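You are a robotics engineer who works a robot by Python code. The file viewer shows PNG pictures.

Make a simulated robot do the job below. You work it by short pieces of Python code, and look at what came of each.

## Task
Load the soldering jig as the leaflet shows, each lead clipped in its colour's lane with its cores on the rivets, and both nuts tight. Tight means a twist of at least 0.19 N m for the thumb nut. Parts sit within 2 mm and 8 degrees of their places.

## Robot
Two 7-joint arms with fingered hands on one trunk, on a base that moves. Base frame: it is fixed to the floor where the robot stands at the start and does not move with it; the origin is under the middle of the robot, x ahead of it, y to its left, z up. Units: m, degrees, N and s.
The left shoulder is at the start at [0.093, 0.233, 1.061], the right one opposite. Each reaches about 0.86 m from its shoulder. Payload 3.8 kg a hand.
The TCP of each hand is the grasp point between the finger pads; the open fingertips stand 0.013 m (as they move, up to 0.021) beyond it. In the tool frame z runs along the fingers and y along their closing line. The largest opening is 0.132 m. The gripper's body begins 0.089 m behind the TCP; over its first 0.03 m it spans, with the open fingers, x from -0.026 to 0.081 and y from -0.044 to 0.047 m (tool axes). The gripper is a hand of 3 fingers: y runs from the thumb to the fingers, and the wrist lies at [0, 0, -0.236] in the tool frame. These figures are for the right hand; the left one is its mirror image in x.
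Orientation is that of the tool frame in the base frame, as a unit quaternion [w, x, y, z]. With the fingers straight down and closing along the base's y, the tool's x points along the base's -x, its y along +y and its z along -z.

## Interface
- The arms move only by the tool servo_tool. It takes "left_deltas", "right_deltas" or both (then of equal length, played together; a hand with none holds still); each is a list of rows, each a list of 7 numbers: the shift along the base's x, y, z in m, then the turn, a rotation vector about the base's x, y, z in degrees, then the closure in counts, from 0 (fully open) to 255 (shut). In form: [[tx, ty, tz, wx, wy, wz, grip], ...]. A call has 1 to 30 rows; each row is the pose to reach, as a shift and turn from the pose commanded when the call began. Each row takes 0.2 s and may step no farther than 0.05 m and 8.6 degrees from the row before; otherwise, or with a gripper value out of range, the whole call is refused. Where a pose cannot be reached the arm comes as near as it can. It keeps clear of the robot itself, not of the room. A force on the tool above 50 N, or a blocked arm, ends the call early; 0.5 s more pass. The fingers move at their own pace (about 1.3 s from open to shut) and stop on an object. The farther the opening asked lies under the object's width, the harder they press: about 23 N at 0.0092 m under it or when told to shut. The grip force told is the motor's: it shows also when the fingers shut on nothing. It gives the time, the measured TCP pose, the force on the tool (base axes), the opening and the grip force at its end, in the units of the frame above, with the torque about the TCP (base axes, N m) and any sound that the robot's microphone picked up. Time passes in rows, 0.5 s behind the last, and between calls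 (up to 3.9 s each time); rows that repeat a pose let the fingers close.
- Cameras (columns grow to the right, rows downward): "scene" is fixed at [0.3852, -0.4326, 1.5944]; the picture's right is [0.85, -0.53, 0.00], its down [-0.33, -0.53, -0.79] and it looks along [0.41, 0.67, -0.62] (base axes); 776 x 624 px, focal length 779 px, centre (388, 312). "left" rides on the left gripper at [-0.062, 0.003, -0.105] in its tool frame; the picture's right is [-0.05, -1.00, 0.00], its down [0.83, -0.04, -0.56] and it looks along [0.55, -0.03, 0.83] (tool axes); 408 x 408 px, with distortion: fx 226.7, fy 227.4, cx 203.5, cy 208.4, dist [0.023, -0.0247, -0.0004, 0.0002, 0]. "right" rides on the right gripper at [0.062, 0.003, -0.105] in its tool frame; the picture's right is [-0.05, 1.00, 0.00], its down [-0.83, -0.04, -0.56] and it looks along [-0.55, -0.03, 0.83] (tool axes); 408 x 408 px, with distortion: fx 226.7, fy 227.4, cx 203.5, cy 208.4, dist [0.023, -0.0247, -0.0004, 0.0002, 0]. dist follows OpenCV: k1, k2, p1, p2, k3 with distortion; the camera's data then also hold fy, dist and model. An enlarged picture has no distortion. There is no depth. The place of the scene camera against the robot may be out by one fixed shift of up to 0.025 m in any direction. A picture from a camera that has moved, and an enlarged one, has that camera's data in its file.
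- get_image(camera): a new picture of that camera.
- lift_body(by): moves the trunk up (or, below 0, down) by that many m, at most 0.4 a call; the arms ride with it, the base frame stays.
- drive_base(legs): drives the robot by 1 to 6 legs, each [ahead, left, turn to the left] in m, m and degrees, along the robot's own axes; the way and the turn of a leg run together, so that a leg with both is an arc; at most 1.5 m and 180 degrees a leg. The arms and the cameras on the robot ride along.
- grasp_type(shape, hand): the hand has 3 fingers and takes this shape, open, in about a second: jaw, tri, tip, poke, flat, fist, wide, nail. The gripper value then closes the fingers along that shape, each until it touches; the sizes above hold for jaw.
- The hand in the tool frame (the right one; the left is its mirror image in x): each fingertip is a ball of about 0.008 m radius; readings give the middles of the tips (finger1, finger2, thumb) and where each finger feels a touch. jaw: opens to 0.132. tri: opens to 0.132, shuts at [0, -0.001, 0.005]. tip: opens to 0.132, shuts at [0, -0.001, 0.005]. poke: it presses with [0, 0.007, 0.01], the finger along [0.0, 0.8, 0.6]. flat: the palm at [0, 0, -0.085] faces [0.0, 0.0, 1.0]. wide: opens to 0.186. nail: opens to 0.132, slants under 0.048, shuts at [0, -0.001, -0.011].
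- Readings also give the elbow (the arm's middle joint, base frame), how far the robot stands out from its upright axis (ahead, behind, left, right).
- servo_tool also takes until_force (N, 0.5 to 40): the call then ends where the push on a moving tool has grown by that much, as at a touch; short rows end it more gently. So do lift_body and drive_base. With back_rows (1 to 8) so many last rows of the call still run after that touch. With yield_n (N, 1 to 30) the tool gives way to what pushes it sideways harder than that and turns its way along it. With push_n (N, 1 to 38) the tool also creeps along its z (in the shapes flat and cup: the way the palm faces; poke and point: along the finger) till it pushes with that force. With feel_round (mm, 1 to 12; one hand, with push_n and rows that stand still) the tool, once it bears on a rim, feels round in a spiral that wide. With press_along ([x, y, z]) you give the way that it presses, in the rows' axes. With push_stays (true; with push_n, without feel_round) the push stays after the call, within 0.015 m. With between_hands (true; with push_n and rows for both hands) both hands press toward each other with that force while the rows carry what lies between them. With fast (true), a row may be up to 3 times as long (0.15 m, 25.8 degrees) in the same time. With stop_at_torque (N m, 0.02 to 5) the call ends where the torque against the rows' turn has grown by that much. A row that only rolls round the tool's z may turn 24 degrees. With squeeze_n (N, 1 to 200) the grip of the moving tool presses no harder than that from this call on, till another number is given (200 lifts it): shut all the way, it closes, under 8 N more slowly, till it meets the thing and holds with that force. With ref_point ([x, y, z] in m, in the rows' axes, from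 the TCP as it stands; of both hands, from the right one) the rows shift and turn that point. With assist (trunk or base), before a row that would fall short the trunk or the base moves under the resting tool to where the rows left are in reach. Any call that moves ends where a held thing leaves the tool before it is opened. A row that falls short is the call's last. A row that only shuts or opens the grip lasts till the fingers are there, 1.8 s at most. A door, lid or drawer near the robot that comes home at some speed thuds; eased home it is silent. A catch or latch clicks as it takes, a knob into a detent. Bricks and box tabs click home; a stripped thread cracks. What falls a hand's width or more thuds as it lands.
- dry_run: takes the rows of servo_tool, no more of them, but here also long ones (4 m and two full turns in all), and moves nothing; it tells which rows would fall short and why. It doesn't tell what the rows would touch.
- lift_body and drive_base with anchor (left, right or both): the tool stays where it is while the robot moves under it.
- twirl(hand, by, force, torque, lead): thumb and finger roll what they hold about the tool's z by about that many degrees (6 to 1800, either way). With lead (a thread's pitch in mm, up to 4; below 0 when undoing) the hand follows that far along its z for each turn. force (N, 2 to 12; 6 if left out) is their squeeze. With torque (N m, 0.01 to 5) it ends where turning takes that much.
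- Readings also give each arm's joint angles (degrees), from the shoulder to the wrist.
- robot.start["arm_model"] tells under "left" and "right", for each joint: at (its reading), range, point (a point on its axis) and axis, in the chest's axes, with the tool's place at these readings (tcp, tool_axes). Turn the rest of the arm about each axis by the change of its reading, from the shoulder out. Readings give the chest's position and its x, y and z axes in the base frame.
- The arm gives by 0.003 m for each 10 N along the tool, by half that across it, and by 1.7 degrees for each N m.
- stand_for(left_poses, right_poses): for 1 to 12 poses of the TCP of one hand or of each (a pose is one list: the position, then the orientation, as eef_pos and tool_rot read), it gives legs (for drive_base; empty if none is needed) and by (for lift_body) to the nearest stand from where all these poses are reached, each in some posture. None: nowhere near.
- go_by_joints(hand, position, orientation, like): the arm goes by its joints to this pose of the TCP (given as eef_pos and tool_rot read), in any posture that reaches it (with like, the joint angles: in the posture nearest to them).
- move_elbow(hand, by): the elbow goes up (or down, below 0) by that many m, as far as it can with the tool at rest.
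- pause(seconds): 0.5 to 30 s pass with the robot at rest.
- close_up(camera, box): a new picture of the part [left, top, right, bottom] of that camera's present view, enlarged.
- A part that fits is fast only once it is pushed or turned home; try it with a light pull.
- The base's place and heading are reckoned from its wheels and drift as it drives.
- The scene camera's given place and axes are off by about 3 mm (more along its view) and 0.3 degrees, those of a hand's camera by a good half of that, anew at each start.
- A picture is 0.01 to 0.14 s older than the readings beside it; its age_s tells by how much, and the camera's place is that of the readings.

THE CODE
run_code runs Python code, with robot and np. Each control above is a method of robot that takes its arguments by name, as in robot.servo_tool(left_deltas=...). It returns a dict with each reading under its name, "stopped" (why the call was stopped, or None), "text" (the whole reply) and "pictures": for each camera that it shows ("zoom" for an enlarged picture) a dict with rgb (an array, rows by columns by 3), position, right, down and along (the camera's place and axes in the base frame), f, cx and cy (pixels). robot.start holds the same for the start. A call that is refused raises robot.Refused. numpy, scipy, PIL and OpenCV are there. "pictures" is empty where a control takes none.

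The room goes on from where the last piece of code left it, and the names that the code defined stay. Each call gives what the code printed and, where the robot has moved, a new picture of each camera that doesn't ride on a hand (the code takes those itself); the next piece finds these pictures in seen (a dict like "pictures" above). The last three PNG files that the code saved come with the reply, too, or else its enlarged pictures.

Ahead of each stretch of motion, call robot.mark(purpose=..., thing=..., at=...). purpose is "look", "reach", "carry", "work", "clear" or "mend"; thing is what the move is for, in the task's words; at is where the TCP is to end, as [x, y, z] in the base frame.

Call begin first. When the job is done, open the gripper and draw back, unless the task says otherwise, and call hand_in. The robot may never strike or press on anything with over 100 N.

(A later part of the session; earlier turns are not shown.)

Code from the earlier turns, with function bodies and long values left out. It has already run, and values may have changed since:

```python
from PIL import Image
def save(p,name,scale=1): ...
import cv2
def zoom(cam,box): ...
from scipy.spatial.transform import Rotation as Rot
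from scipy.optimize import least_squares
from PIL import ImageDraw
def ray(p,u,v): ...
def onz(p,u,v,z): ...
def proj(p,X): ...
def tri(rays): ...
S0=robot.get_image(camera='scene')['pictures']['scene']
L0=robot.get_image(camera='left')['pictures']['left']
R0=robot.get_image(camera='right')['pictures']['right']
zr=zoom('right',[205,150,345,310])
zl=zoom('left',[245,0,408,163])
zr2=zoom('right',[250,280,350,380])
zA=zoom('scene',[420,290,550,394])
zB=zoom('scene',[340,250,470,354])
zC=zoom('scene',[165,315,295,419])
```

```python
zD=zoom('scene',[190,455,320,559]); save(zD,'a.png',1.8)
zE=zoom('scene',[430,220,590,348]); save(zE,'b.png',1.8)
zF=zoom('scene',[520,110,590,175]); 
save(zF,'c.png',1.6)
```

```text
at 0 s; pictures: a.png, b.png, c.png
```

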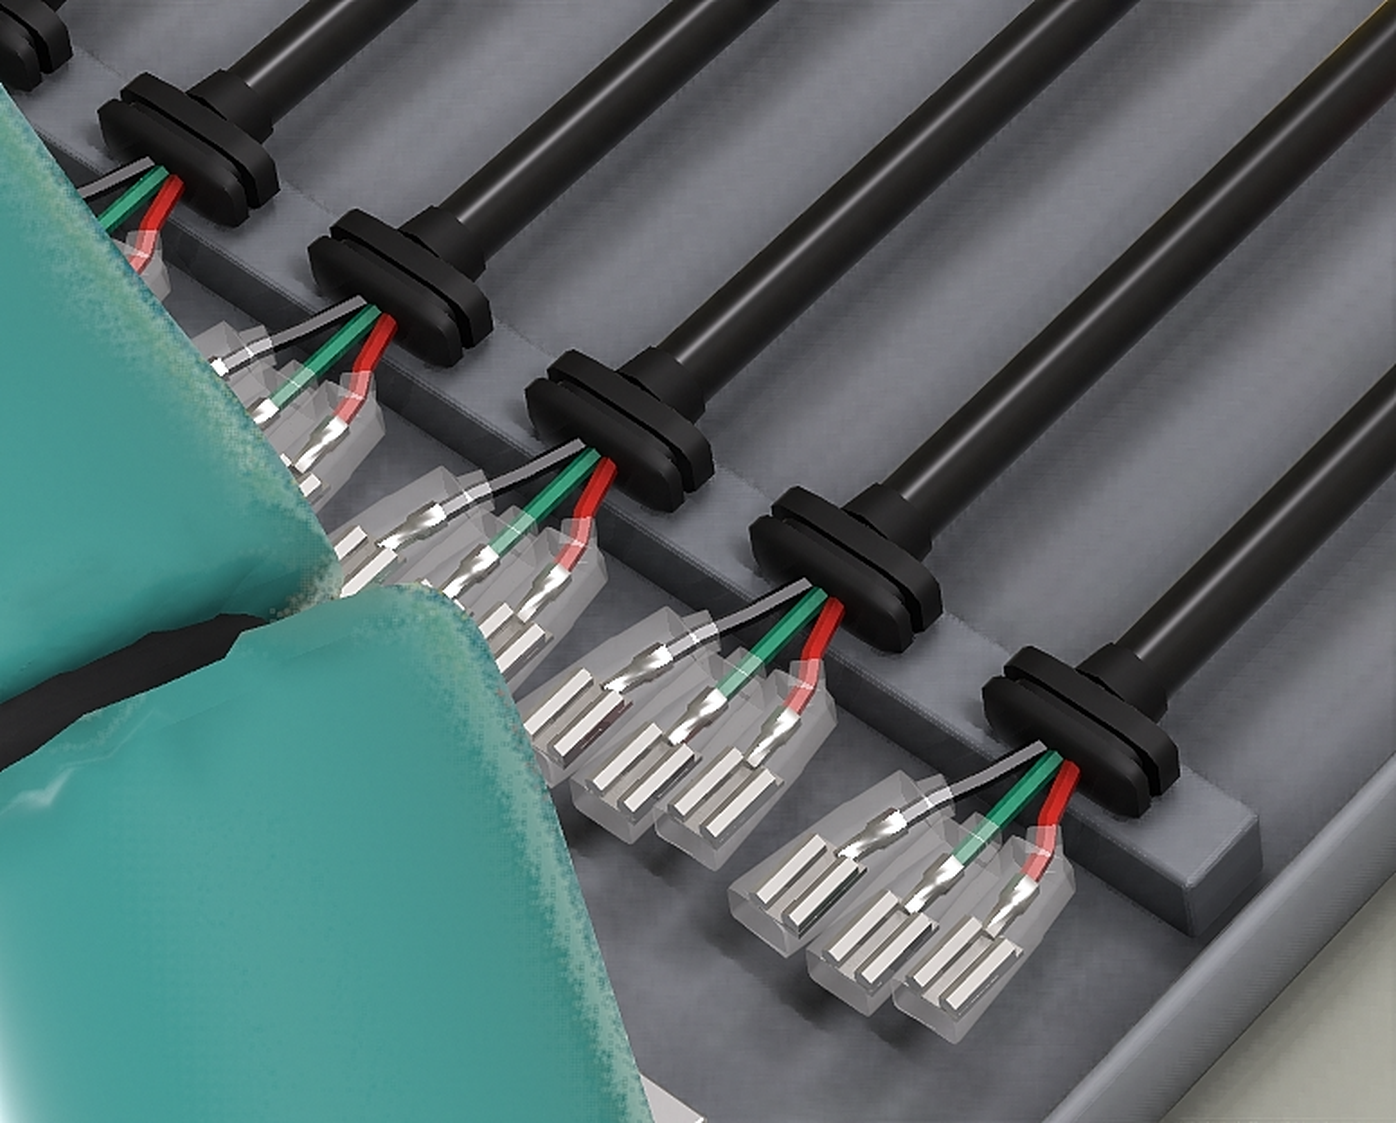

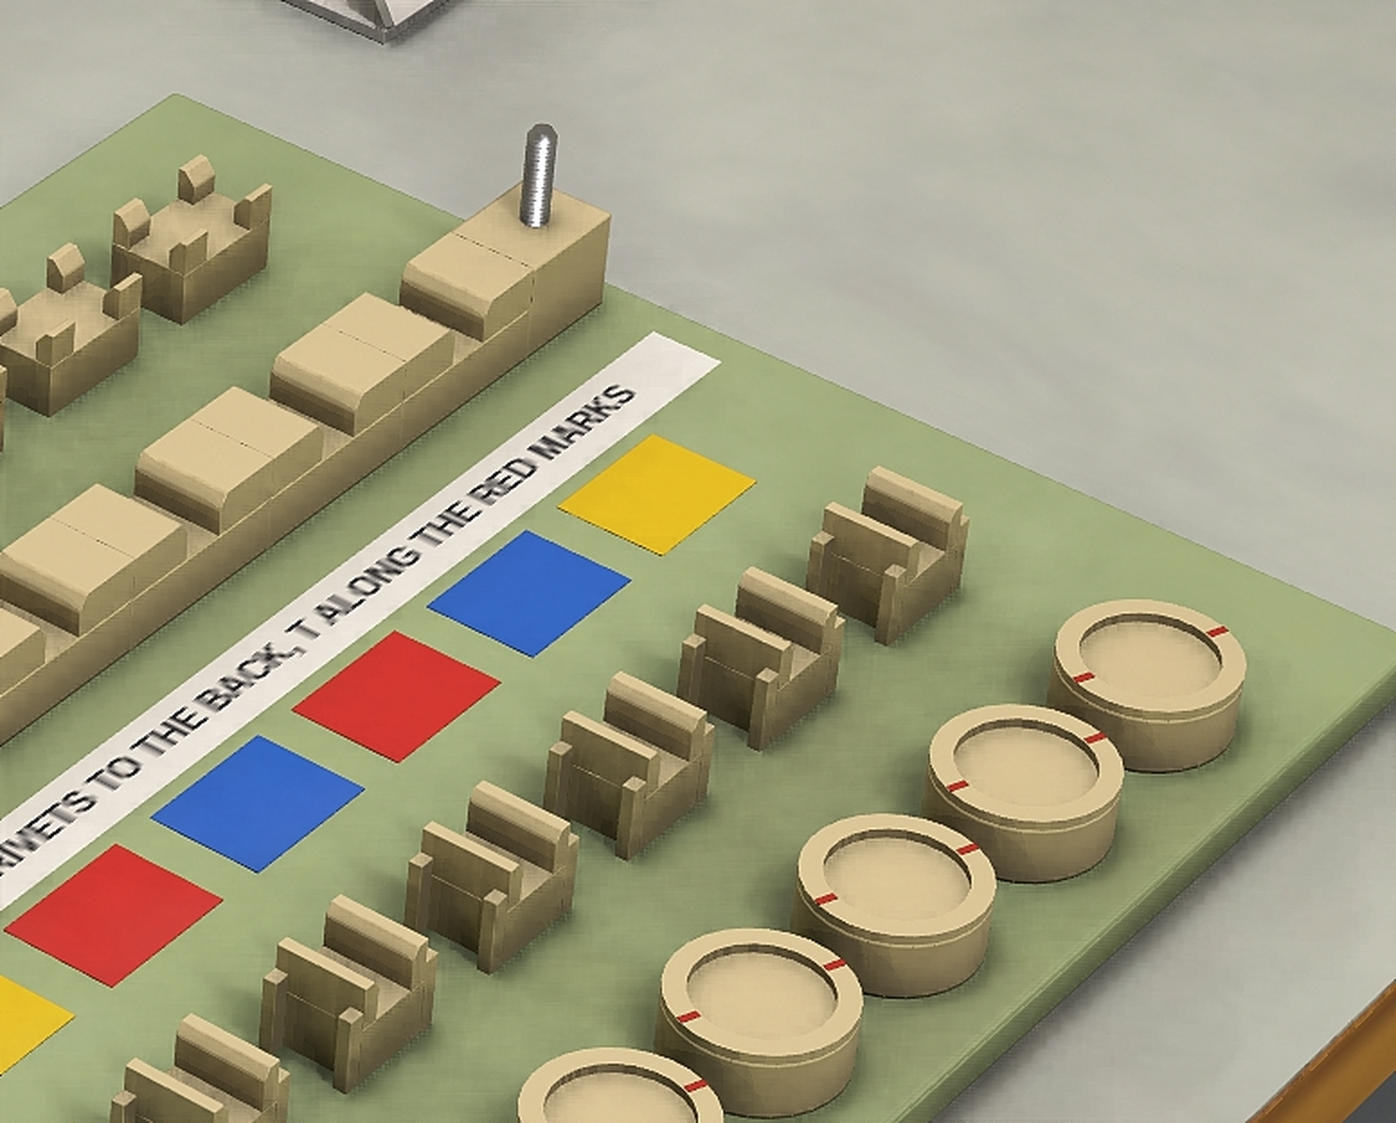

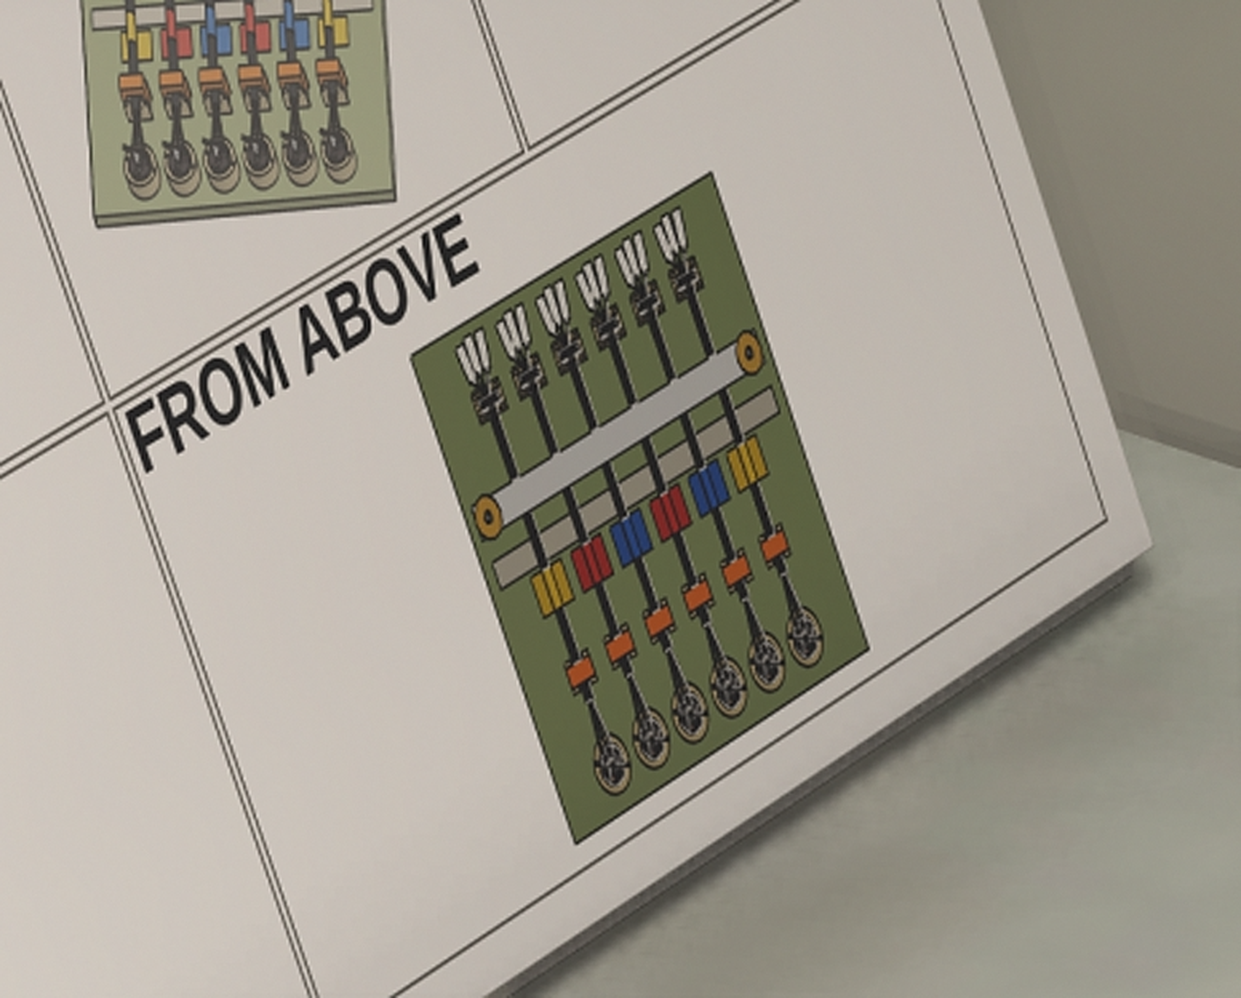

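```python
def R_(p,u,v,s=1): return ray(p,(u+0.5)/s-0.5,(v+0.5)/s-0.5)
pairs=[((504,279),(916,1040)),((582,266),(782,965)),((589,318),(926,856)),((513,331),(1060,928))]
for a,b in pairs:
    print(tri([R_(zr2,*a,2),R_(zB,*b,1.8)]))
# red mark nest 1 left
print(tri([R_(zr2,244,377,2),R_(zA,594,809,1.8)]))
# grommet of lead 1
print(tri([R_(zr,280,384,2),R_(zD,1085,715,1.8)]))
print(tri([R_(zr,565,283,2),R_(zD,405,275,1.8)]))
# nut (near) left cam vs scene
print(tri([R_(zl,455,-5,2),R_(zC,160,1083,1.8)]))
for z in [0.85,0.87,0.9]:
    print(z,'table corner R',onz(R0,159,115,z),'table corner L',onz(L0,163,220,z), 'far',onz(S0,739,186,z),onz(S0,590,135,z))
    print(' bar holes',onz(zr,118,115,z),onz(zl,130,297,z))
```

```text
(array([0.9017, 0.2901, 0.8265]), [0.0029030829756352297, 0.0029030829756352427])
(array([0.8948, 0.3138, 0.8266]), [0.002616633173155089, 0.0026166331731552993])
(array([0.9258, 0.3232, 0.8267]), [0.0024981946424458435, 0.002498194642445978])
(array([0.9326, 0.2994, 0.8268]), [0.0027598466370208404, 0.0027598466370208803])
(array([0.9288, 0.2035, 0.8422]), [0.003088588977908265, 0.0030885889779084003])
(array([0.5841, 0.1036, 0.8349]), [0.005334426260387326, 0.005334426260387168])
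(array([0.5467, 0.2035, 0.8302]), [0.0049340117354083664, 0.004934011735408285])
(array([0.5268, 0.3299, 0.846 ]), [0.008145456105005703, 0.008145456105005658])
0.85 table corner R [ 0.3715 -0.0372  0.85  ] table corner L [0.2246 0.5216 0.85  ] far [1.6722 0.3452 0.85  ] [1.5842 0.6649 0.85  ]
 bar holes [0.5027 0.0786 0.85  ] [0.3988 0.3389 0.85  ]
0.87 table corner R [ 0.3676 -0.0333  0.87  ] table corner L [0.2397 0.518  0.87  ] far [1.6376 0.3243 0.87  ] [1.552  0.6354 0.87  ]
 bar holes [0.4907 0.0754 0.87  ] [0.4026 0.3471 0.87  ]
0.9 table corner R [ 0.3618 -0.0275  0.9   ] table corner L [0.2624 0.5124 0.9   ] far [1.5857 0.2929 0.9   ] [1.5037 0.5912 0.9   ]
 bar holes [0.4728 0.0705 0.9   ] [0.4082 0.3594 0.9   ]
at 0 s; pictures: none, as the robot has not moved
```

```python
def ortho(p,z,x0,x1,y0,y1,res,ang=0,org=(0,0)):
    # picture: right = local +x, up = local +y
    xs=np.arange(x0,x1,res); ys=np.arange(y1,y0,-res)
    X,Y=np.meshgrid(xs,ys); c,s=np.cos(np.radians(ang)),np.sin(np.radians(ang))
    P=np.stack([org[0]+c*X-s*Y,org[1]+s*X+c*Y,np.full_like(X,z)],-1)
    q=P-np.array(p['position']); zc=q@p['along']
    uv=proj(p,P).astype(np.float32)
    r=np.hypot(q@p['right'],q@p['down'])/np.maximum(zc,1e-6)
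    uv[(zc<=0)|(r>1.45)]=-10
    return cv2.remap(p['rgb'].astype('uint8'),uv[...,0],uv[...,1],cv2.INTER_CUBIC)
def grid(img,x0,x1,y0,y1,res,step,fmt='%.1f'):
    im=Image.fromarray(img); d=ImageDraw.Draw(im)
    for x in np.arange(np.ceil(x0/step)*step,x1,step):
        u=(x-x0)/res; d.line([(u,0),(u,im.height)],fill=(255,255,0),width=1); d.text((u+2,2),fmt%x,fill=(255,0,0))
    for y in np.arange(np.ceil(y0/step)*step,y1,step):
        v=(y1-y)/res; d.line([(0,v),(im.width,v)],fill=(255,255,0),width=1); d.text((2,v+2),fmt%y,fill=(255,0,0))
    return im
B=(-0.8,2.6,-1.8,1.2)
grid(ortho(R0,0,*B,0.004),*B,0.004,0.5).save('a.png')
grid(ortho(S0,0,*B,0.004),*B,0.004,0.5).save('b.png')
B2=(0.1,1.8,-0.2,0.9)
grid(ortho(S0,0.82,*B2,0.0015),*B2,0.0015,0.1).save('c.png')
print(robot.start['text'])
```

```text
time_s: 0.0
left_eef_pos: [0.3972, 0.4616, 1.0507]
left_tool_rot: [0.0, -0.001, 1.0, 0.0]
left_force: [-0.5, 0.5, -0.3]
left_moment: [-0.01, 0.01, 0.03]
left_grip_width: 0.1319
left_grasp_force: 0.1
left_shape: jaw
left_fingertips: [[-0.0118, 0.0748, 0.0053], [0.0118, 0.0737, 0.0046], [0.0004, -0.0749, 0.0044]]
left_joint angles: [134.2, 17.7, 75.9, 100.5, -110.6, -115.2, -7.0]
left_elbow: [0.4012, 0.1952, 1.1515]
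right_eef_pos: [0.3712, 0.0222, 1.069]
right_tool_rot: [0.0, 0.0, 1.0, 0.0]
right_force: [0.0, 0.9, 0.1]
right_moment: [0.03, -0.02, -0.01]
right_grip_width: 0.1317
right_grasp_force: 0.0
right_shape: jaw
right_fingertips: [[0.0124, 0.0737, 0.0047], [-0.0117, 0.0743, 0.0052], [-0.0002, -0.0749, 0.0037]]
right_joint angles: [133.4, 35.6, -49.8, 98.5, 113.3, -115.2, 11.7]
right_elbow: [0.3983, -0.2422, 1.1719]
trunk travel left (down, up): [-0.35, 0.132]
robot x, y, heading: [-0.0027, 0.0008, -0.1]
stands out: [0.484, 0.28, 0.545, 0.311]
chest position: [0.0462, -0.0003, 1.0486]
chest axes: [[0.874, 0.0, -0.4859], [0.0, 1.0, 0.0], [0.4859, 0.0, 0.874]]
at 0 s; pictures: a.png, b.png, c.png
```

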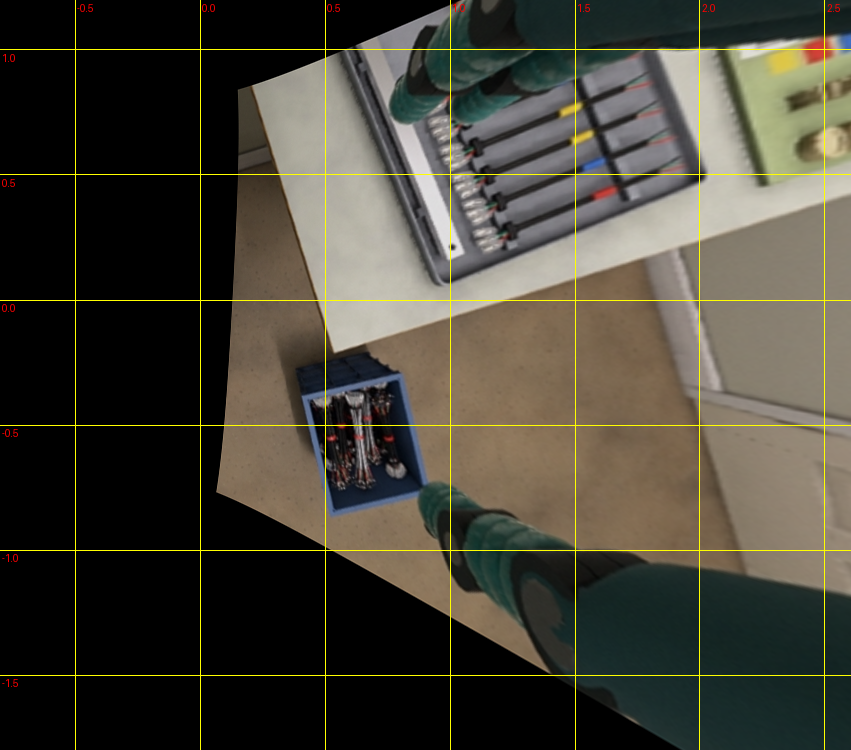

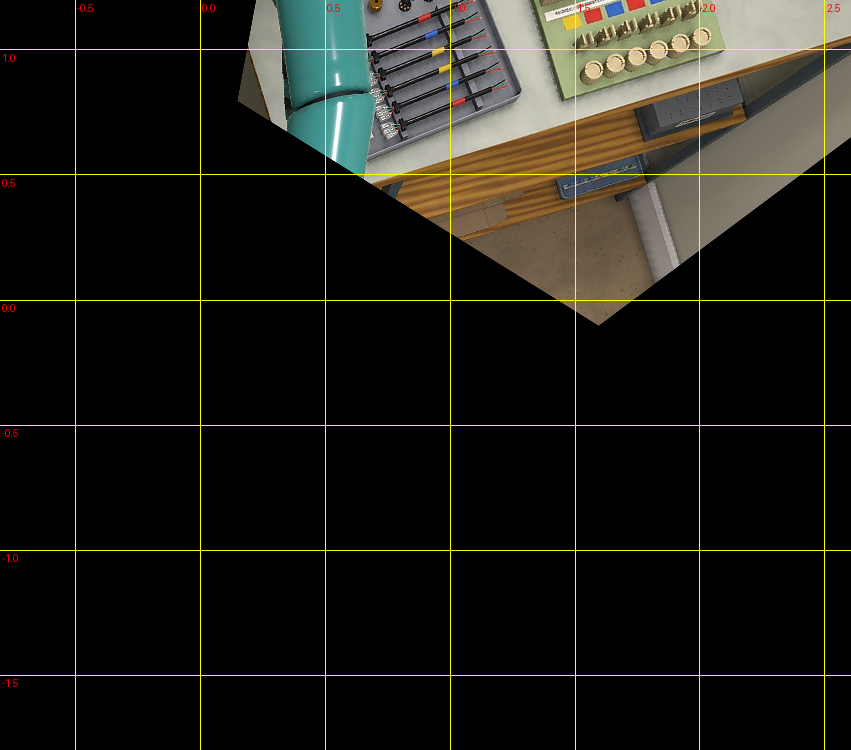

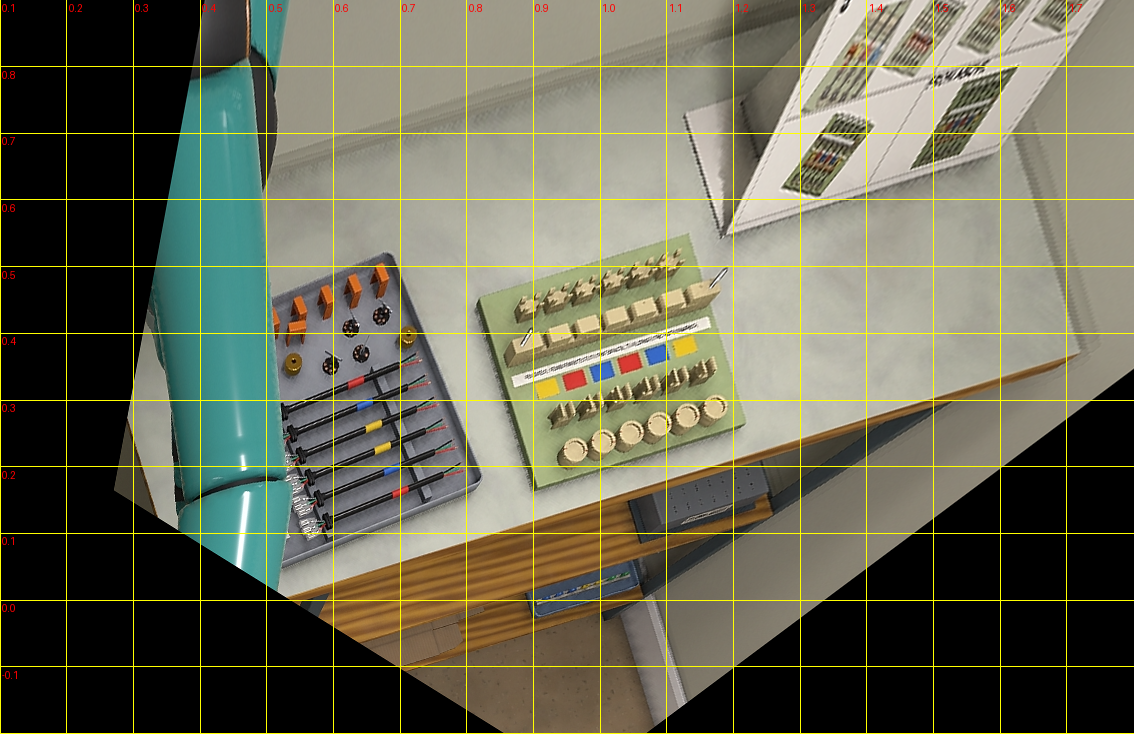

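```python
A0=np.radians(17.0); O0=np.array([0.377,-0.043])
def b2w(u,v,z=0): return np.array([O0[0]+u*np.cos(A0)-v*np.sin(A0),O0[1]+u*np.sin(A0)+v*np.cos(A0),z])
def w2b(P): 
    d=np.array(P[:2])-O0; return np.array([d[0]*np.cos(A0)+d[1]*np.sin(A0),-d[0]*np.sin(A0)+d[1]*np.cos(A0)])
zc_=zoom('right',[10,60,190,200]); save(zc_,'a.png',2)
for uv in [(278,160),(327,283)]:
    P=onz(R0,uv[0]/2,uv[1]/2,0); print('foot',P,w2b(P))
for h in [0.15,0.2,0.25]:
    print(h,[w2b(onz(R0,u/2,v/2,h)) for u,v in [(55,240),(232,177),(303,335),(145,375)]])
def quat(R):
    q=Rot.from_matrix(R).as_quat(); return [float(q[3]),float(q[0]),float(q[1]),float(q[2])]
def Rdown(yaw):  # yaw 0: y along +y
    return Rot.from_euler('z',yaw,degrees=True).as_matrix()@np.diag([-1.,1,-1])
def pose(P,R): return [float(x) for x in P]+quat(R)
jig=[b2w(0.62,0.09,0.85),b2w(0.84,0.09,0.85),b2w(0.59,0.25,0.87),b2w(0.87,0.25,0.87)]
tray=[b2w(0.15,0.40,0.83),b2w(0.43,0.42,0.83),b2w(0.35,0.1,0.84),b2w(0.12,0.25,0.84)]
for nm,kw in [('L jig',dict(left_poses=[pose(p,Rdown(107)) for p in jig])),('R jig',dict(right_poses=[pose(p,Rdown(107)) for p in jig])),
   ('L all',dict(left_poses=[pose(p,Rdown(107)) for p in jig+tray])),('R all',dict(right_poses=[pose(p,Rdown(107)) for p in jig+tray])),
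   ('L all17',dict(left_poses=[pose(p,Rdown(17)) for p in jig+tray])),('R all17',dict(right_poses=[pose(p,Rdown(17)) for p in jig+tray])),
   ]:
    try:
        r=robot.stand_for(**kw); print(nm,r['text'])
    except Exception as e: print(nm,e)
B=(-0.5,0.7,-0.5,0.9)
grid(ortho(L0,0.1,*B,0.002),*B,0.002,0.1).save('b.png')
```

```text
foot [ 0.3853 -0.2679  0.    ] [-0.0578 -0.2175]
foot [ 0.6663 -0.1999  0.    ] [ 0.2308 -0.2347]
0.15 [array([-0.0888, -0.7031]), array([-0.0615, -0.2798]), array([ 0.2898, -0.3033]), array([ 0.2503, -0.7317])]
0.2 [array([-0.0867, -0.6646]), array([-0.0607, -0.262 ]), array([ 0.2734, -0.2843]), array([ 0.2359, -0.6918])]
0.25 [array([-0.0846, -0.6261]), array([-0.0599, -0.2441]), array([ 0.2571, -0.2653]), array([ 0.2215, -0.6519])]
L jig legs: [[1.05, -0.225, 0.0]]
by: 0.0
R jig legs: [[0.975, -0.075, 0.0], [0.0, 0.0, 90.0]]
by: 0.0
L all legs: [[1.05, -0.075, 0.0], [0.0, 0.0, 90.0]]
by: 0.1
R all legs: None
by: None
L all17 legs: [[1.05, -0.075, 0.0], [0.0, 0.0, 90.0]]
by: 0.1
R all17 legs: None
by: None
at 0 s; pictures: scene, a.png, b.png
```

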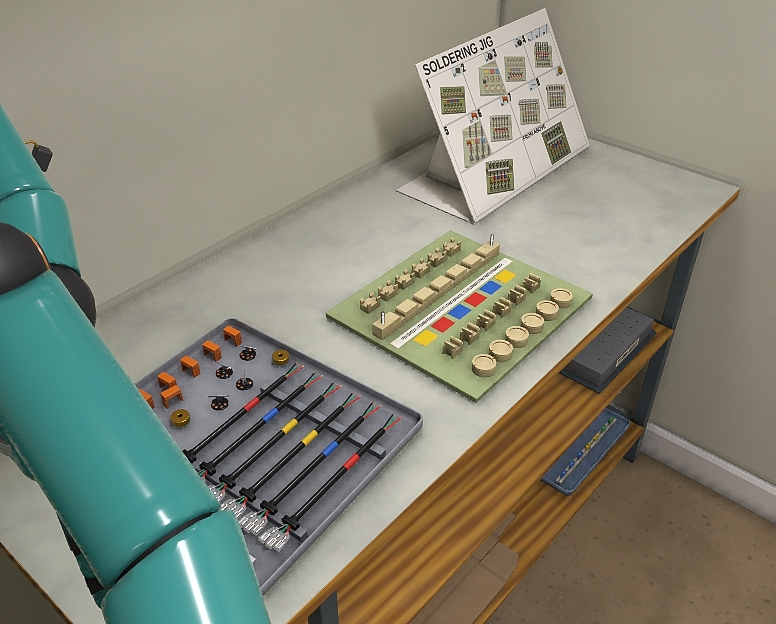

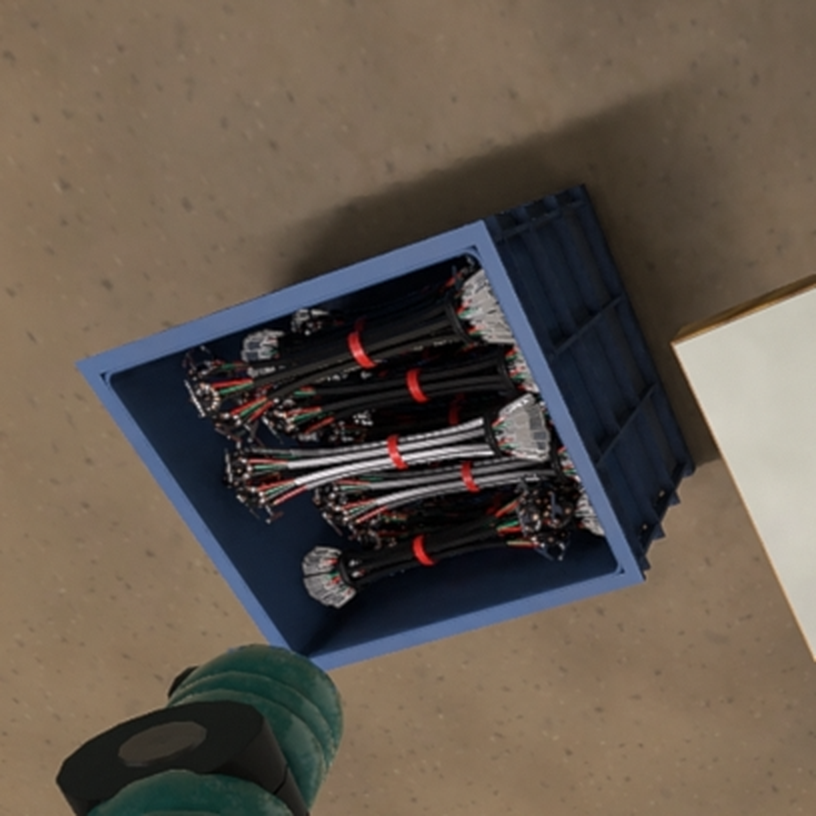

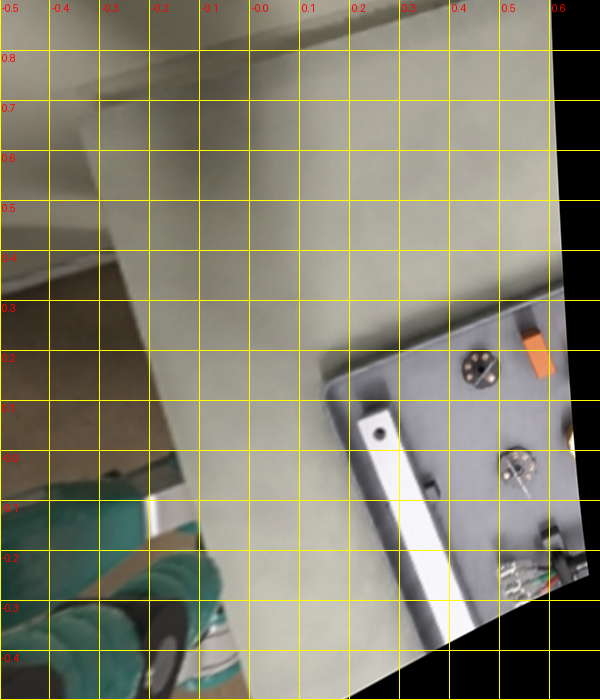

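```python
z_=zoom('left',[200,150,408,390]); save(z_,'a.png',2.2)
z_=zoom('scene',[400,380,700,624]); save(z_,'b.png',1.3)
for uv in [(633,461),(622,458)]: print(w2b(onz(S0,*uv,0)))
print(w2b(onz(S0,739,186,0.82)),w2b(onz(R0,159,115,0.82)),w2b(onz(L0,163,220,0.82)))
# wall at right end
print(w2b(onz(S0,640,448,0)),w2b(onz(S0,776,527,0)))
AM=robot.start['arm_model']
def fk(h,q):
    m=AM[h]; R=np.eye(3); t=np.zeros(3); pts=[]
    for i in range(7):
        a=np.array(m['axis'][i]); a=a/np.linalg.norm(a); p=np.array(m['point'][i])
        Ri=Rot.from_rotvec(a*np.radians(q[i]-m['at'][i])).as_matrix()
        pts.append(R@p+t)
        t=R@(p-Ri@p)+t; R=R@Ri
    return R@np.array(m['tcp'])+t, R@np.array(m['tool_axes']).T, pts
def chest(r): return np.array(r['chest position']),np.array(r['chest axes']).T
cp,cR=chest(robot.start)
P,Rm,pts=fk('left',robot.start['left_joint angles']); print(cp+cR@P,cR@Rm,[cp+cR@p for p in pts])
```

```text
[1.3647 0.0433]
[1.355  0.0704]
[1.4109 0.0074] [ 0.0004 -0.0001] [-0.0007  0.5964]
[1.4191 0.0506] [ 1.4025 -0.3196]
[0.3964 0.4609 1.0507] [[-1.     -0.0001  0.0007]
 [-0.0001  1.      0.0001]
 [-0.0007  0.0002 -1.    ]] [array([0.0637, 0.1736, 1.0389]), array([0.0925, 0.2324, 1.0607]), array([0.1845, 0.2133, 1.0836]), array([0.4011, 0.1947, 1.1509]), array([0.4186, 0.2791, 1.2009]), array([0.3962, 0.4609, 1.287 ]), array([0.3962, 0.4609, 1.232 ])]
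at 0 s; pictures: a.png, b.png
```

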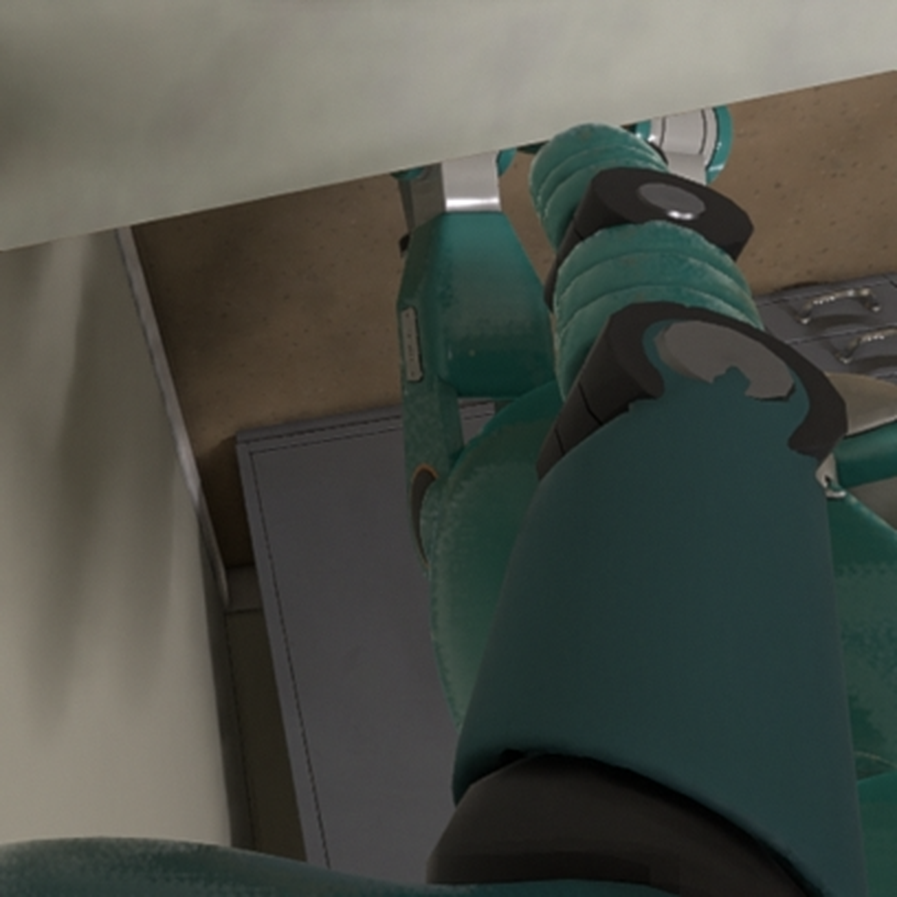

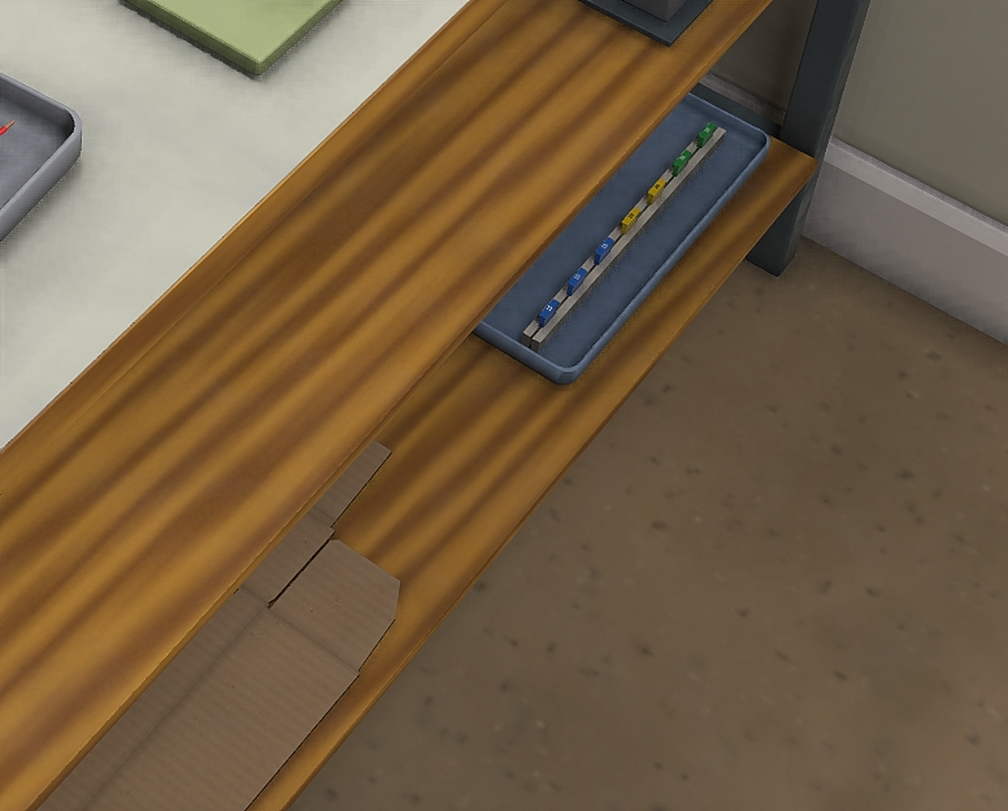

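```python
z_=zoom('left',[200,150,408,390])
for nm,uv in [('cab corner',(237,435)),('cab right',(896,273)),('cab right2',(757,296)),('wallcorner',(228,570)),('foot',(665,130))]:
    for h in [0,0.1]:
        o,d=R_(z_,*uv,2.2); P=o+d*(h-o[2])/d[2]; print(nm,h,P,w2b(P))
print(w2b([0,0]))
import time
def ik(h,P,R,cp,cR,q0,w=0.002):
    m=AM[h]; lo,hi=np.array(m['range']).T
    Pc=cR.T@(P-cp); Rc=cR.T@R
    def f(q):
        p,Rm,_=fk(h,q)
        return np.r_[(p-Pc)*10,Rot.from_matrix(Rm@Rc.T).as_rotvec(),w*np.radians(q-q0)]
    s=least_squares(f,np.clip(q0,lo+0.5,hi-0.5),bounds=(lo+0.4,hi-0.4),max_nfev=60)
    e=f(s.x); return s.x,np.linalg.norm(e[:3])/10,np.degrees(np.linalg.norm(e[3:6]))
t=time.time()
print(ik('left',np.array([0.5,0.3,0.85]),Rdown(0),cp,cR,np.array(AM['left']['at'])),time.time()-t)
r=robot.dry_run(left_deltas=[[0.25,-0.1,-0.2,0,0,0,0]]); print(r['text'])
r=robot.dry_run(left_deltas=[[0.35,-0.2,-0.2,0,0,0,0]]); print(r['text'])
r=robot.dry_run(left_deltas=[[0.30,-0.2,-0.2,0,0,0,0]]); print(r['text'])
r=robot.dry_run(left_deltas=[[0.45,-0.2,-0.2,0,0,0,0]]); print(r['text'])
```

```text
cab corner 0 [-0.8367  0.1177  0.    ] [-1.1137  0.5085]
cab corner 0.1 [-0.7249  0.1477  0.1   ] [-0.998   0.5045]
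cab right 0 [-0.3664 -0.9727  0.    ] [-0.9827 -0.6717]
cab right 0.1 [-0.2952 -0.8484  0.1   ] [-0.8784 -0.5737]
cab right2 0 [-0.4294 -0.7555  0.    ] [-0.9794 -0.4456]
cab right2 0.1 [-0.3528 -0.65    0.1   ] [-0.8754 -0.3671]
wallcorner 0 [-1.2938  0.0727  0.    ] [-1.564   0.5991]
wallcorner 0.1 [-1.1426  0.1066  0.1   ] [-1.4094  0.5873]
foot 0 [-0.1116 -0.4493  0.    ] [-0.586  -0.2457]
foot 0.1 [-0.0625 -0.3703  0.1   ] [-0.5159 -0.1845]
[-0.348   0.1513]
(array([ 121.7211,  -15.6361,   92.5193,  107.8874,  -86.7838, -102.4502,   23.8938]), np.float64(2.6699649334069405e-07), np.float64(0.0002714405949162277)) 0.1988968849182129
every row is in reach
left fingertips at the last pose, as now bent (base frame): [[0.659, 0.435, 0.846], [0.635, 0.435, 0.846], [0.647, 0.286, 0.847]]
left hand would fall short: row 1 (row 1: the arm is stretched; short by 0.044 m and 0.0 degrees; no clear posture reaches the last pose from here; it does with the base 0.1 m ahead and 0.0 to the left; it does with the tool turned by [21.0, -21.0, 0.0] degrees about the base axes; with assist the robot looks for a place from which the rows are in reach)
left fingertips at the last pose, as now bent (base frame): [[0.759, 0.335, 0.846], [0.735, 0.335, 0.846], [0.747, 0.186, 0.847]]
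every row is in reach
left fingertips at the last pose, as now bent (base frame): [[0.709, 0.335, 0.846], [0.685, 0.335, 0.846], [0.697, 0.186, 0.847]]
left hand would fall short: row 1 (row 1: the arm is stretched; short by 0.17 m and 0.0 degrees; no clear posture reaches the last pose from here; it does with the base 0.2 m ahead and 0.0 to the left; with assist the robot looks for a place from which the rows are in reach)
left fingertips at the last pose, as now bent (base frame): [[0.859, 0.335, 0.846], [0.835, 0.335, 0.846], [0.847, 0.186, 0.847]]
at 0 s; pictures: scene, 032_zoom.png
```

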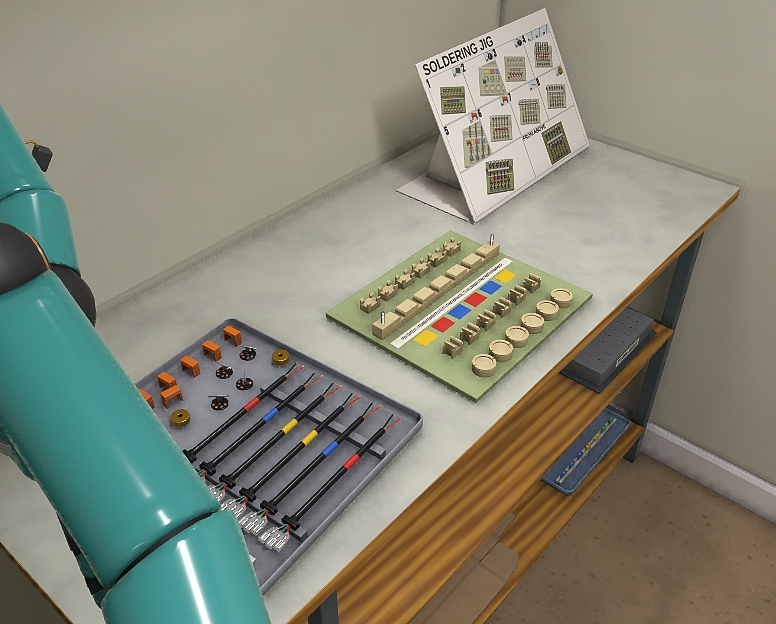

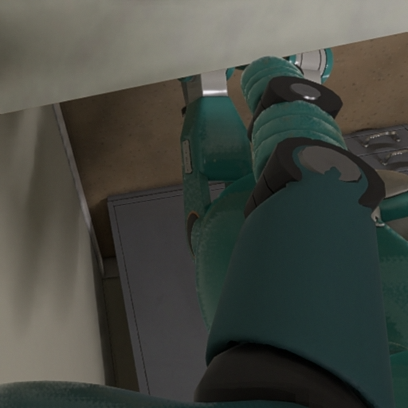

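```python
def leg(a,b):
    # a,b: (x,y,heading deg) base frame -> constant twist leg
    th=np.radians(a[2]); d=np.array([b[0]-a[0],b[1]-a[1]])
    l=np.array([np.cos(th)*d[0]+np.sin(th)*d[1],-np.sin(th)*d[0]+np.cos(th)*d[1]])
    w=np.radians(b[2]-a[2])
    if abs(w)>1e-6:
        V=np.array([[np.sin(w),-(1-np.cos(w))],[1-np.cos(w),np.sin(w)]])/w
        l=np.linalg.solve(V,l)
    return [float(l[0]),float(l[1]),float(np.degrees(w))]
def bp(u,v,h): 
    p=b2w(u,v); return (p[0],p[1],h+17.0)
def brief(r,keys=None):
    print(' | '.join(l for l in r['text'].split('\n') if not any(k in l for k in (keys or ['fingertips','shape','chest axes']))))
cur=robot.start['robot x, y, heading']
t1=bp(-0.46,-0.40,-55)
l1=leg(cur,t1); print(l1)
robot.mark(purpose='reach',thing='the bench front, by the jig and the tray',at=[0.75,0.25,1.05])
r=robot.drive_base(legs=[l1]); brief(r)
R1=robot.get_image(camera='right')['pictures']['right']; L1=robot.get_image(camera='left')['pictures']['left']
B=(-1.6,1.6,-2.4,0.6)
a=ortho(R1,0,*B,0.004,17,O0); b=ortho(L1,0,*B,0.004,17,O0)
a=np.where(a.sum(-1,keepdims=True)>0,a,b)
grid(a,*B,0.004,0.5).save('a.png')
Image.fromarray(np.hstack([L1['rgb'],R1['rgb']]).astype('uint8')).resize((1632,816)).save('b.png')
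```

```text
[0.2410569472243553, -0.5210243721795177, -37.9]
time_s: 4.9 | left_eef_pos: [0.6563, -0.4483, 1.052] | left_tool_rot: [-0.001, 0.325, 0.946, 0.001] | left_force: [-0.5, -0.2, 0.4] | left_moment: [0.0, 0.0, -0.01] | left_grip_width: 0.1319 | left_grasp_force: 0.1 | left_joint angles: [134.2, 17.7, 75.9, 100.5, -110.6, -115.2, -7.0] | left_elbow: [0.4973, -0.6596, 1.1513] | right_eef_pos: [0.367, -0.7781, 1.0702] | right_tool_rot: [-0.001, 0.325, 0.946, 0.001] | right_force: [0.2, -0.1, 0.1] | right_moment: [0.0, 0.03, 0.0] | right_grip_width: 0.1317 | right_grasp_force: 0.0 | right_joint angles: [133.4, 35.7, -49.8, 98.6, 113.3, -115.2, 11.7] | right_elbow: [0.2264, -1.0033, 1.1699] | trunk travel left (down, up): [-0.35, 0.132] | robot x, y, heading: [0.0573, -0.5666, -38.1] | stands out: [0.485, 0.28, 0.543, 0.313] | chest position: [0.0982, -0.5966, 1.0476]
at 5 s; pictures: scene, a.png, b.png
```

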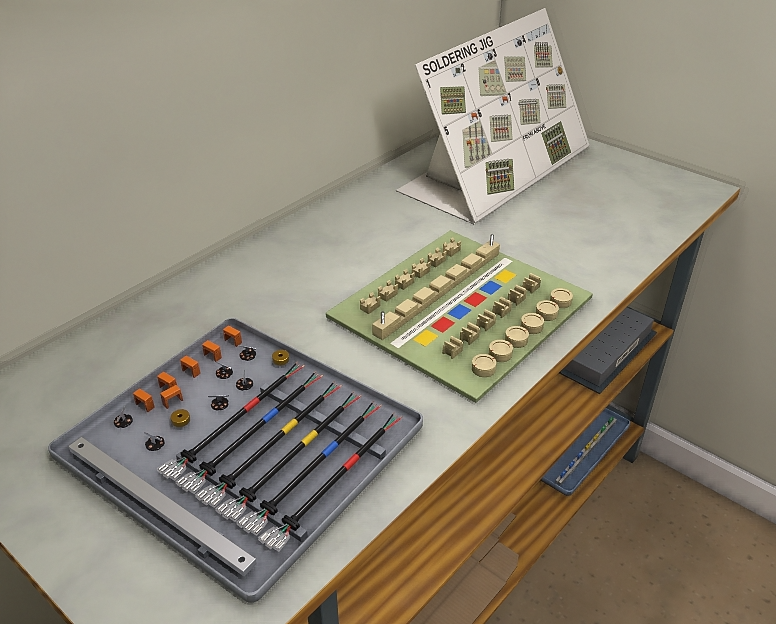

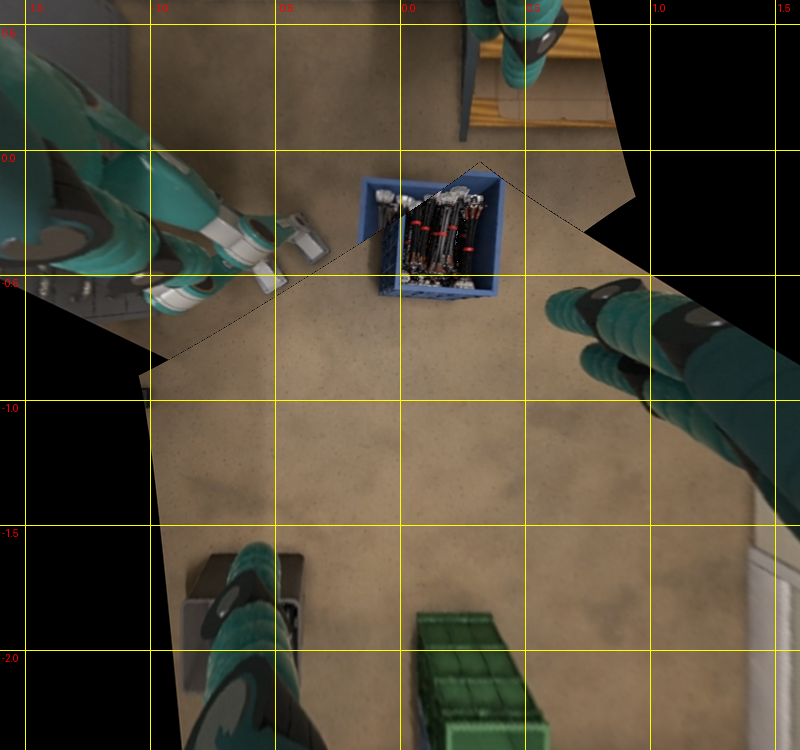

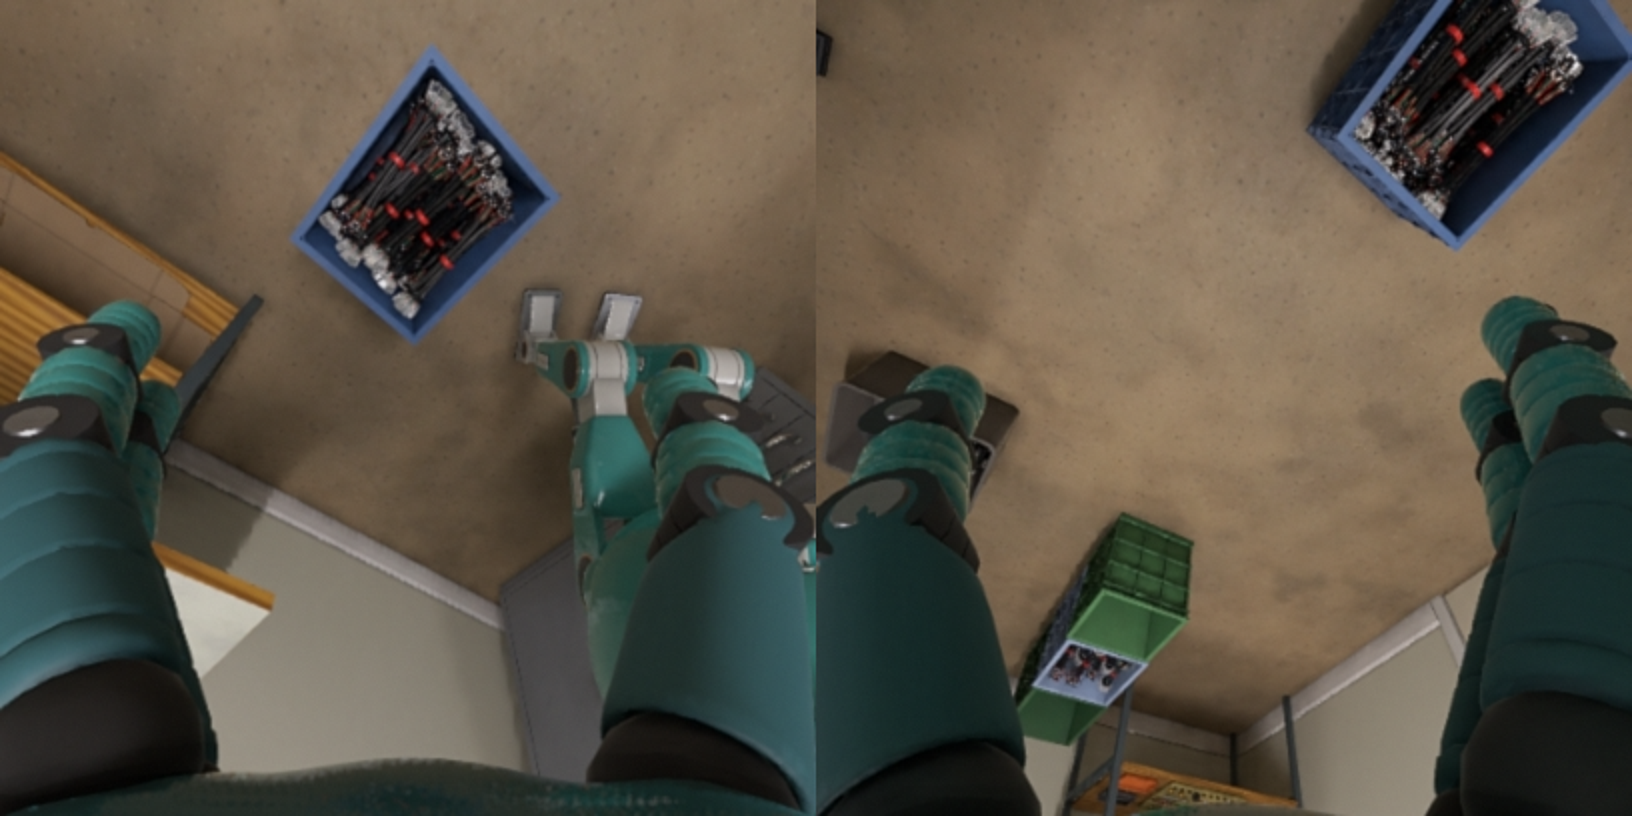

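```python
def mosaic(cam,box,s=6):
    base=robot.get_image(camera=cam)['pictures'][cam]
    H,W=base['rgb'].shape[:2]; tw,th=W/s,H/s
    x0,y0,x1,y1=box
    F=base['f']*s; out=np.zeros((int((y1-y0)*s),int((x1-x0)*s),3),np.uint8)
    cx=(base['cx']-x0)*s; cy=(base['cy']-y0)*s
    nx=max(1,int(np.ceil((x1-x0-4)/(tw-4)))); ny=max(1,int(np.ceil((y1-y0-4)/(th-4))))
    for j in range(ny):
        for i in range(nx):
            a=min(x0+i*(tw-4),W-tw); b=min(y0+j*(th-4),H-th)
            z=zoom(cam,[a,b,a+tw,b+th])
            k=F/z['f']; M=np.array([[k,0,cx-k*z['cx']],[0,k,cy-k*z['cy']]])
            w=cv2.warpAffine(z['rgb'].astype('uint8'),M,(out.shape[1],out.shape[0]),flags=cv2.INTER_CUBIC)
            m=np.zeros(z['rgb'].shape[:2],np.uint8); m[3:-3,3:-3]=1
            m=cv2.warpAffine(m,M,(out.shape[1],out.shape[0]),flags=cv2.INTER_NEAREST)>0
            out[m]=w[m]
    return dict(rgb=out,position=z['position'],right=z['right'],down=z['down'],along=z['along'],f=F,cx=cx,cy=cy)
def crop(p,x0,y0,x1,y1,s=1):
    q=dict(p); im=p['rgb'][y0:y1,x0:x1].astype('uint8')
    if s!=1: im=cv2.resize(im,None,fx=s,fy=s,interpolation=cv2.INTER_CUBIC)
    q['rgb']=im; q['f']=p['f']*s; q['cx']=(p['cx']-x0+0.5)*s-0.5; q['cy']=(p['cy']-y0+0.5)*s-0.5
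    if 'fy' in p: q['fy']=p['fy']*s
    return q
MT=mosaic('scene',[40,310,430,610]); MJ=mosaic('scene',[320,225,600,410])
import pickle
pickle.dump(dict(MT=MT,MJ=MJ,S0=S0,L0=L0,R0=R0,zl=zl,zr=zr,zr2=zr2),open('pics0.pkl','wb'))
save(MJ,'a.png'); save(crop(MT,0,0,1600,1000),'b.png'); save(crop(MT,0,600,1700,1800),'c.png')
print(MJ['rgb'].shape,MT['rgb'].shape)
```

```text
(1110, 1680, 3) (1800, 2340, 3)
at 5 s; pictures: a.png, b.png, c.png
```

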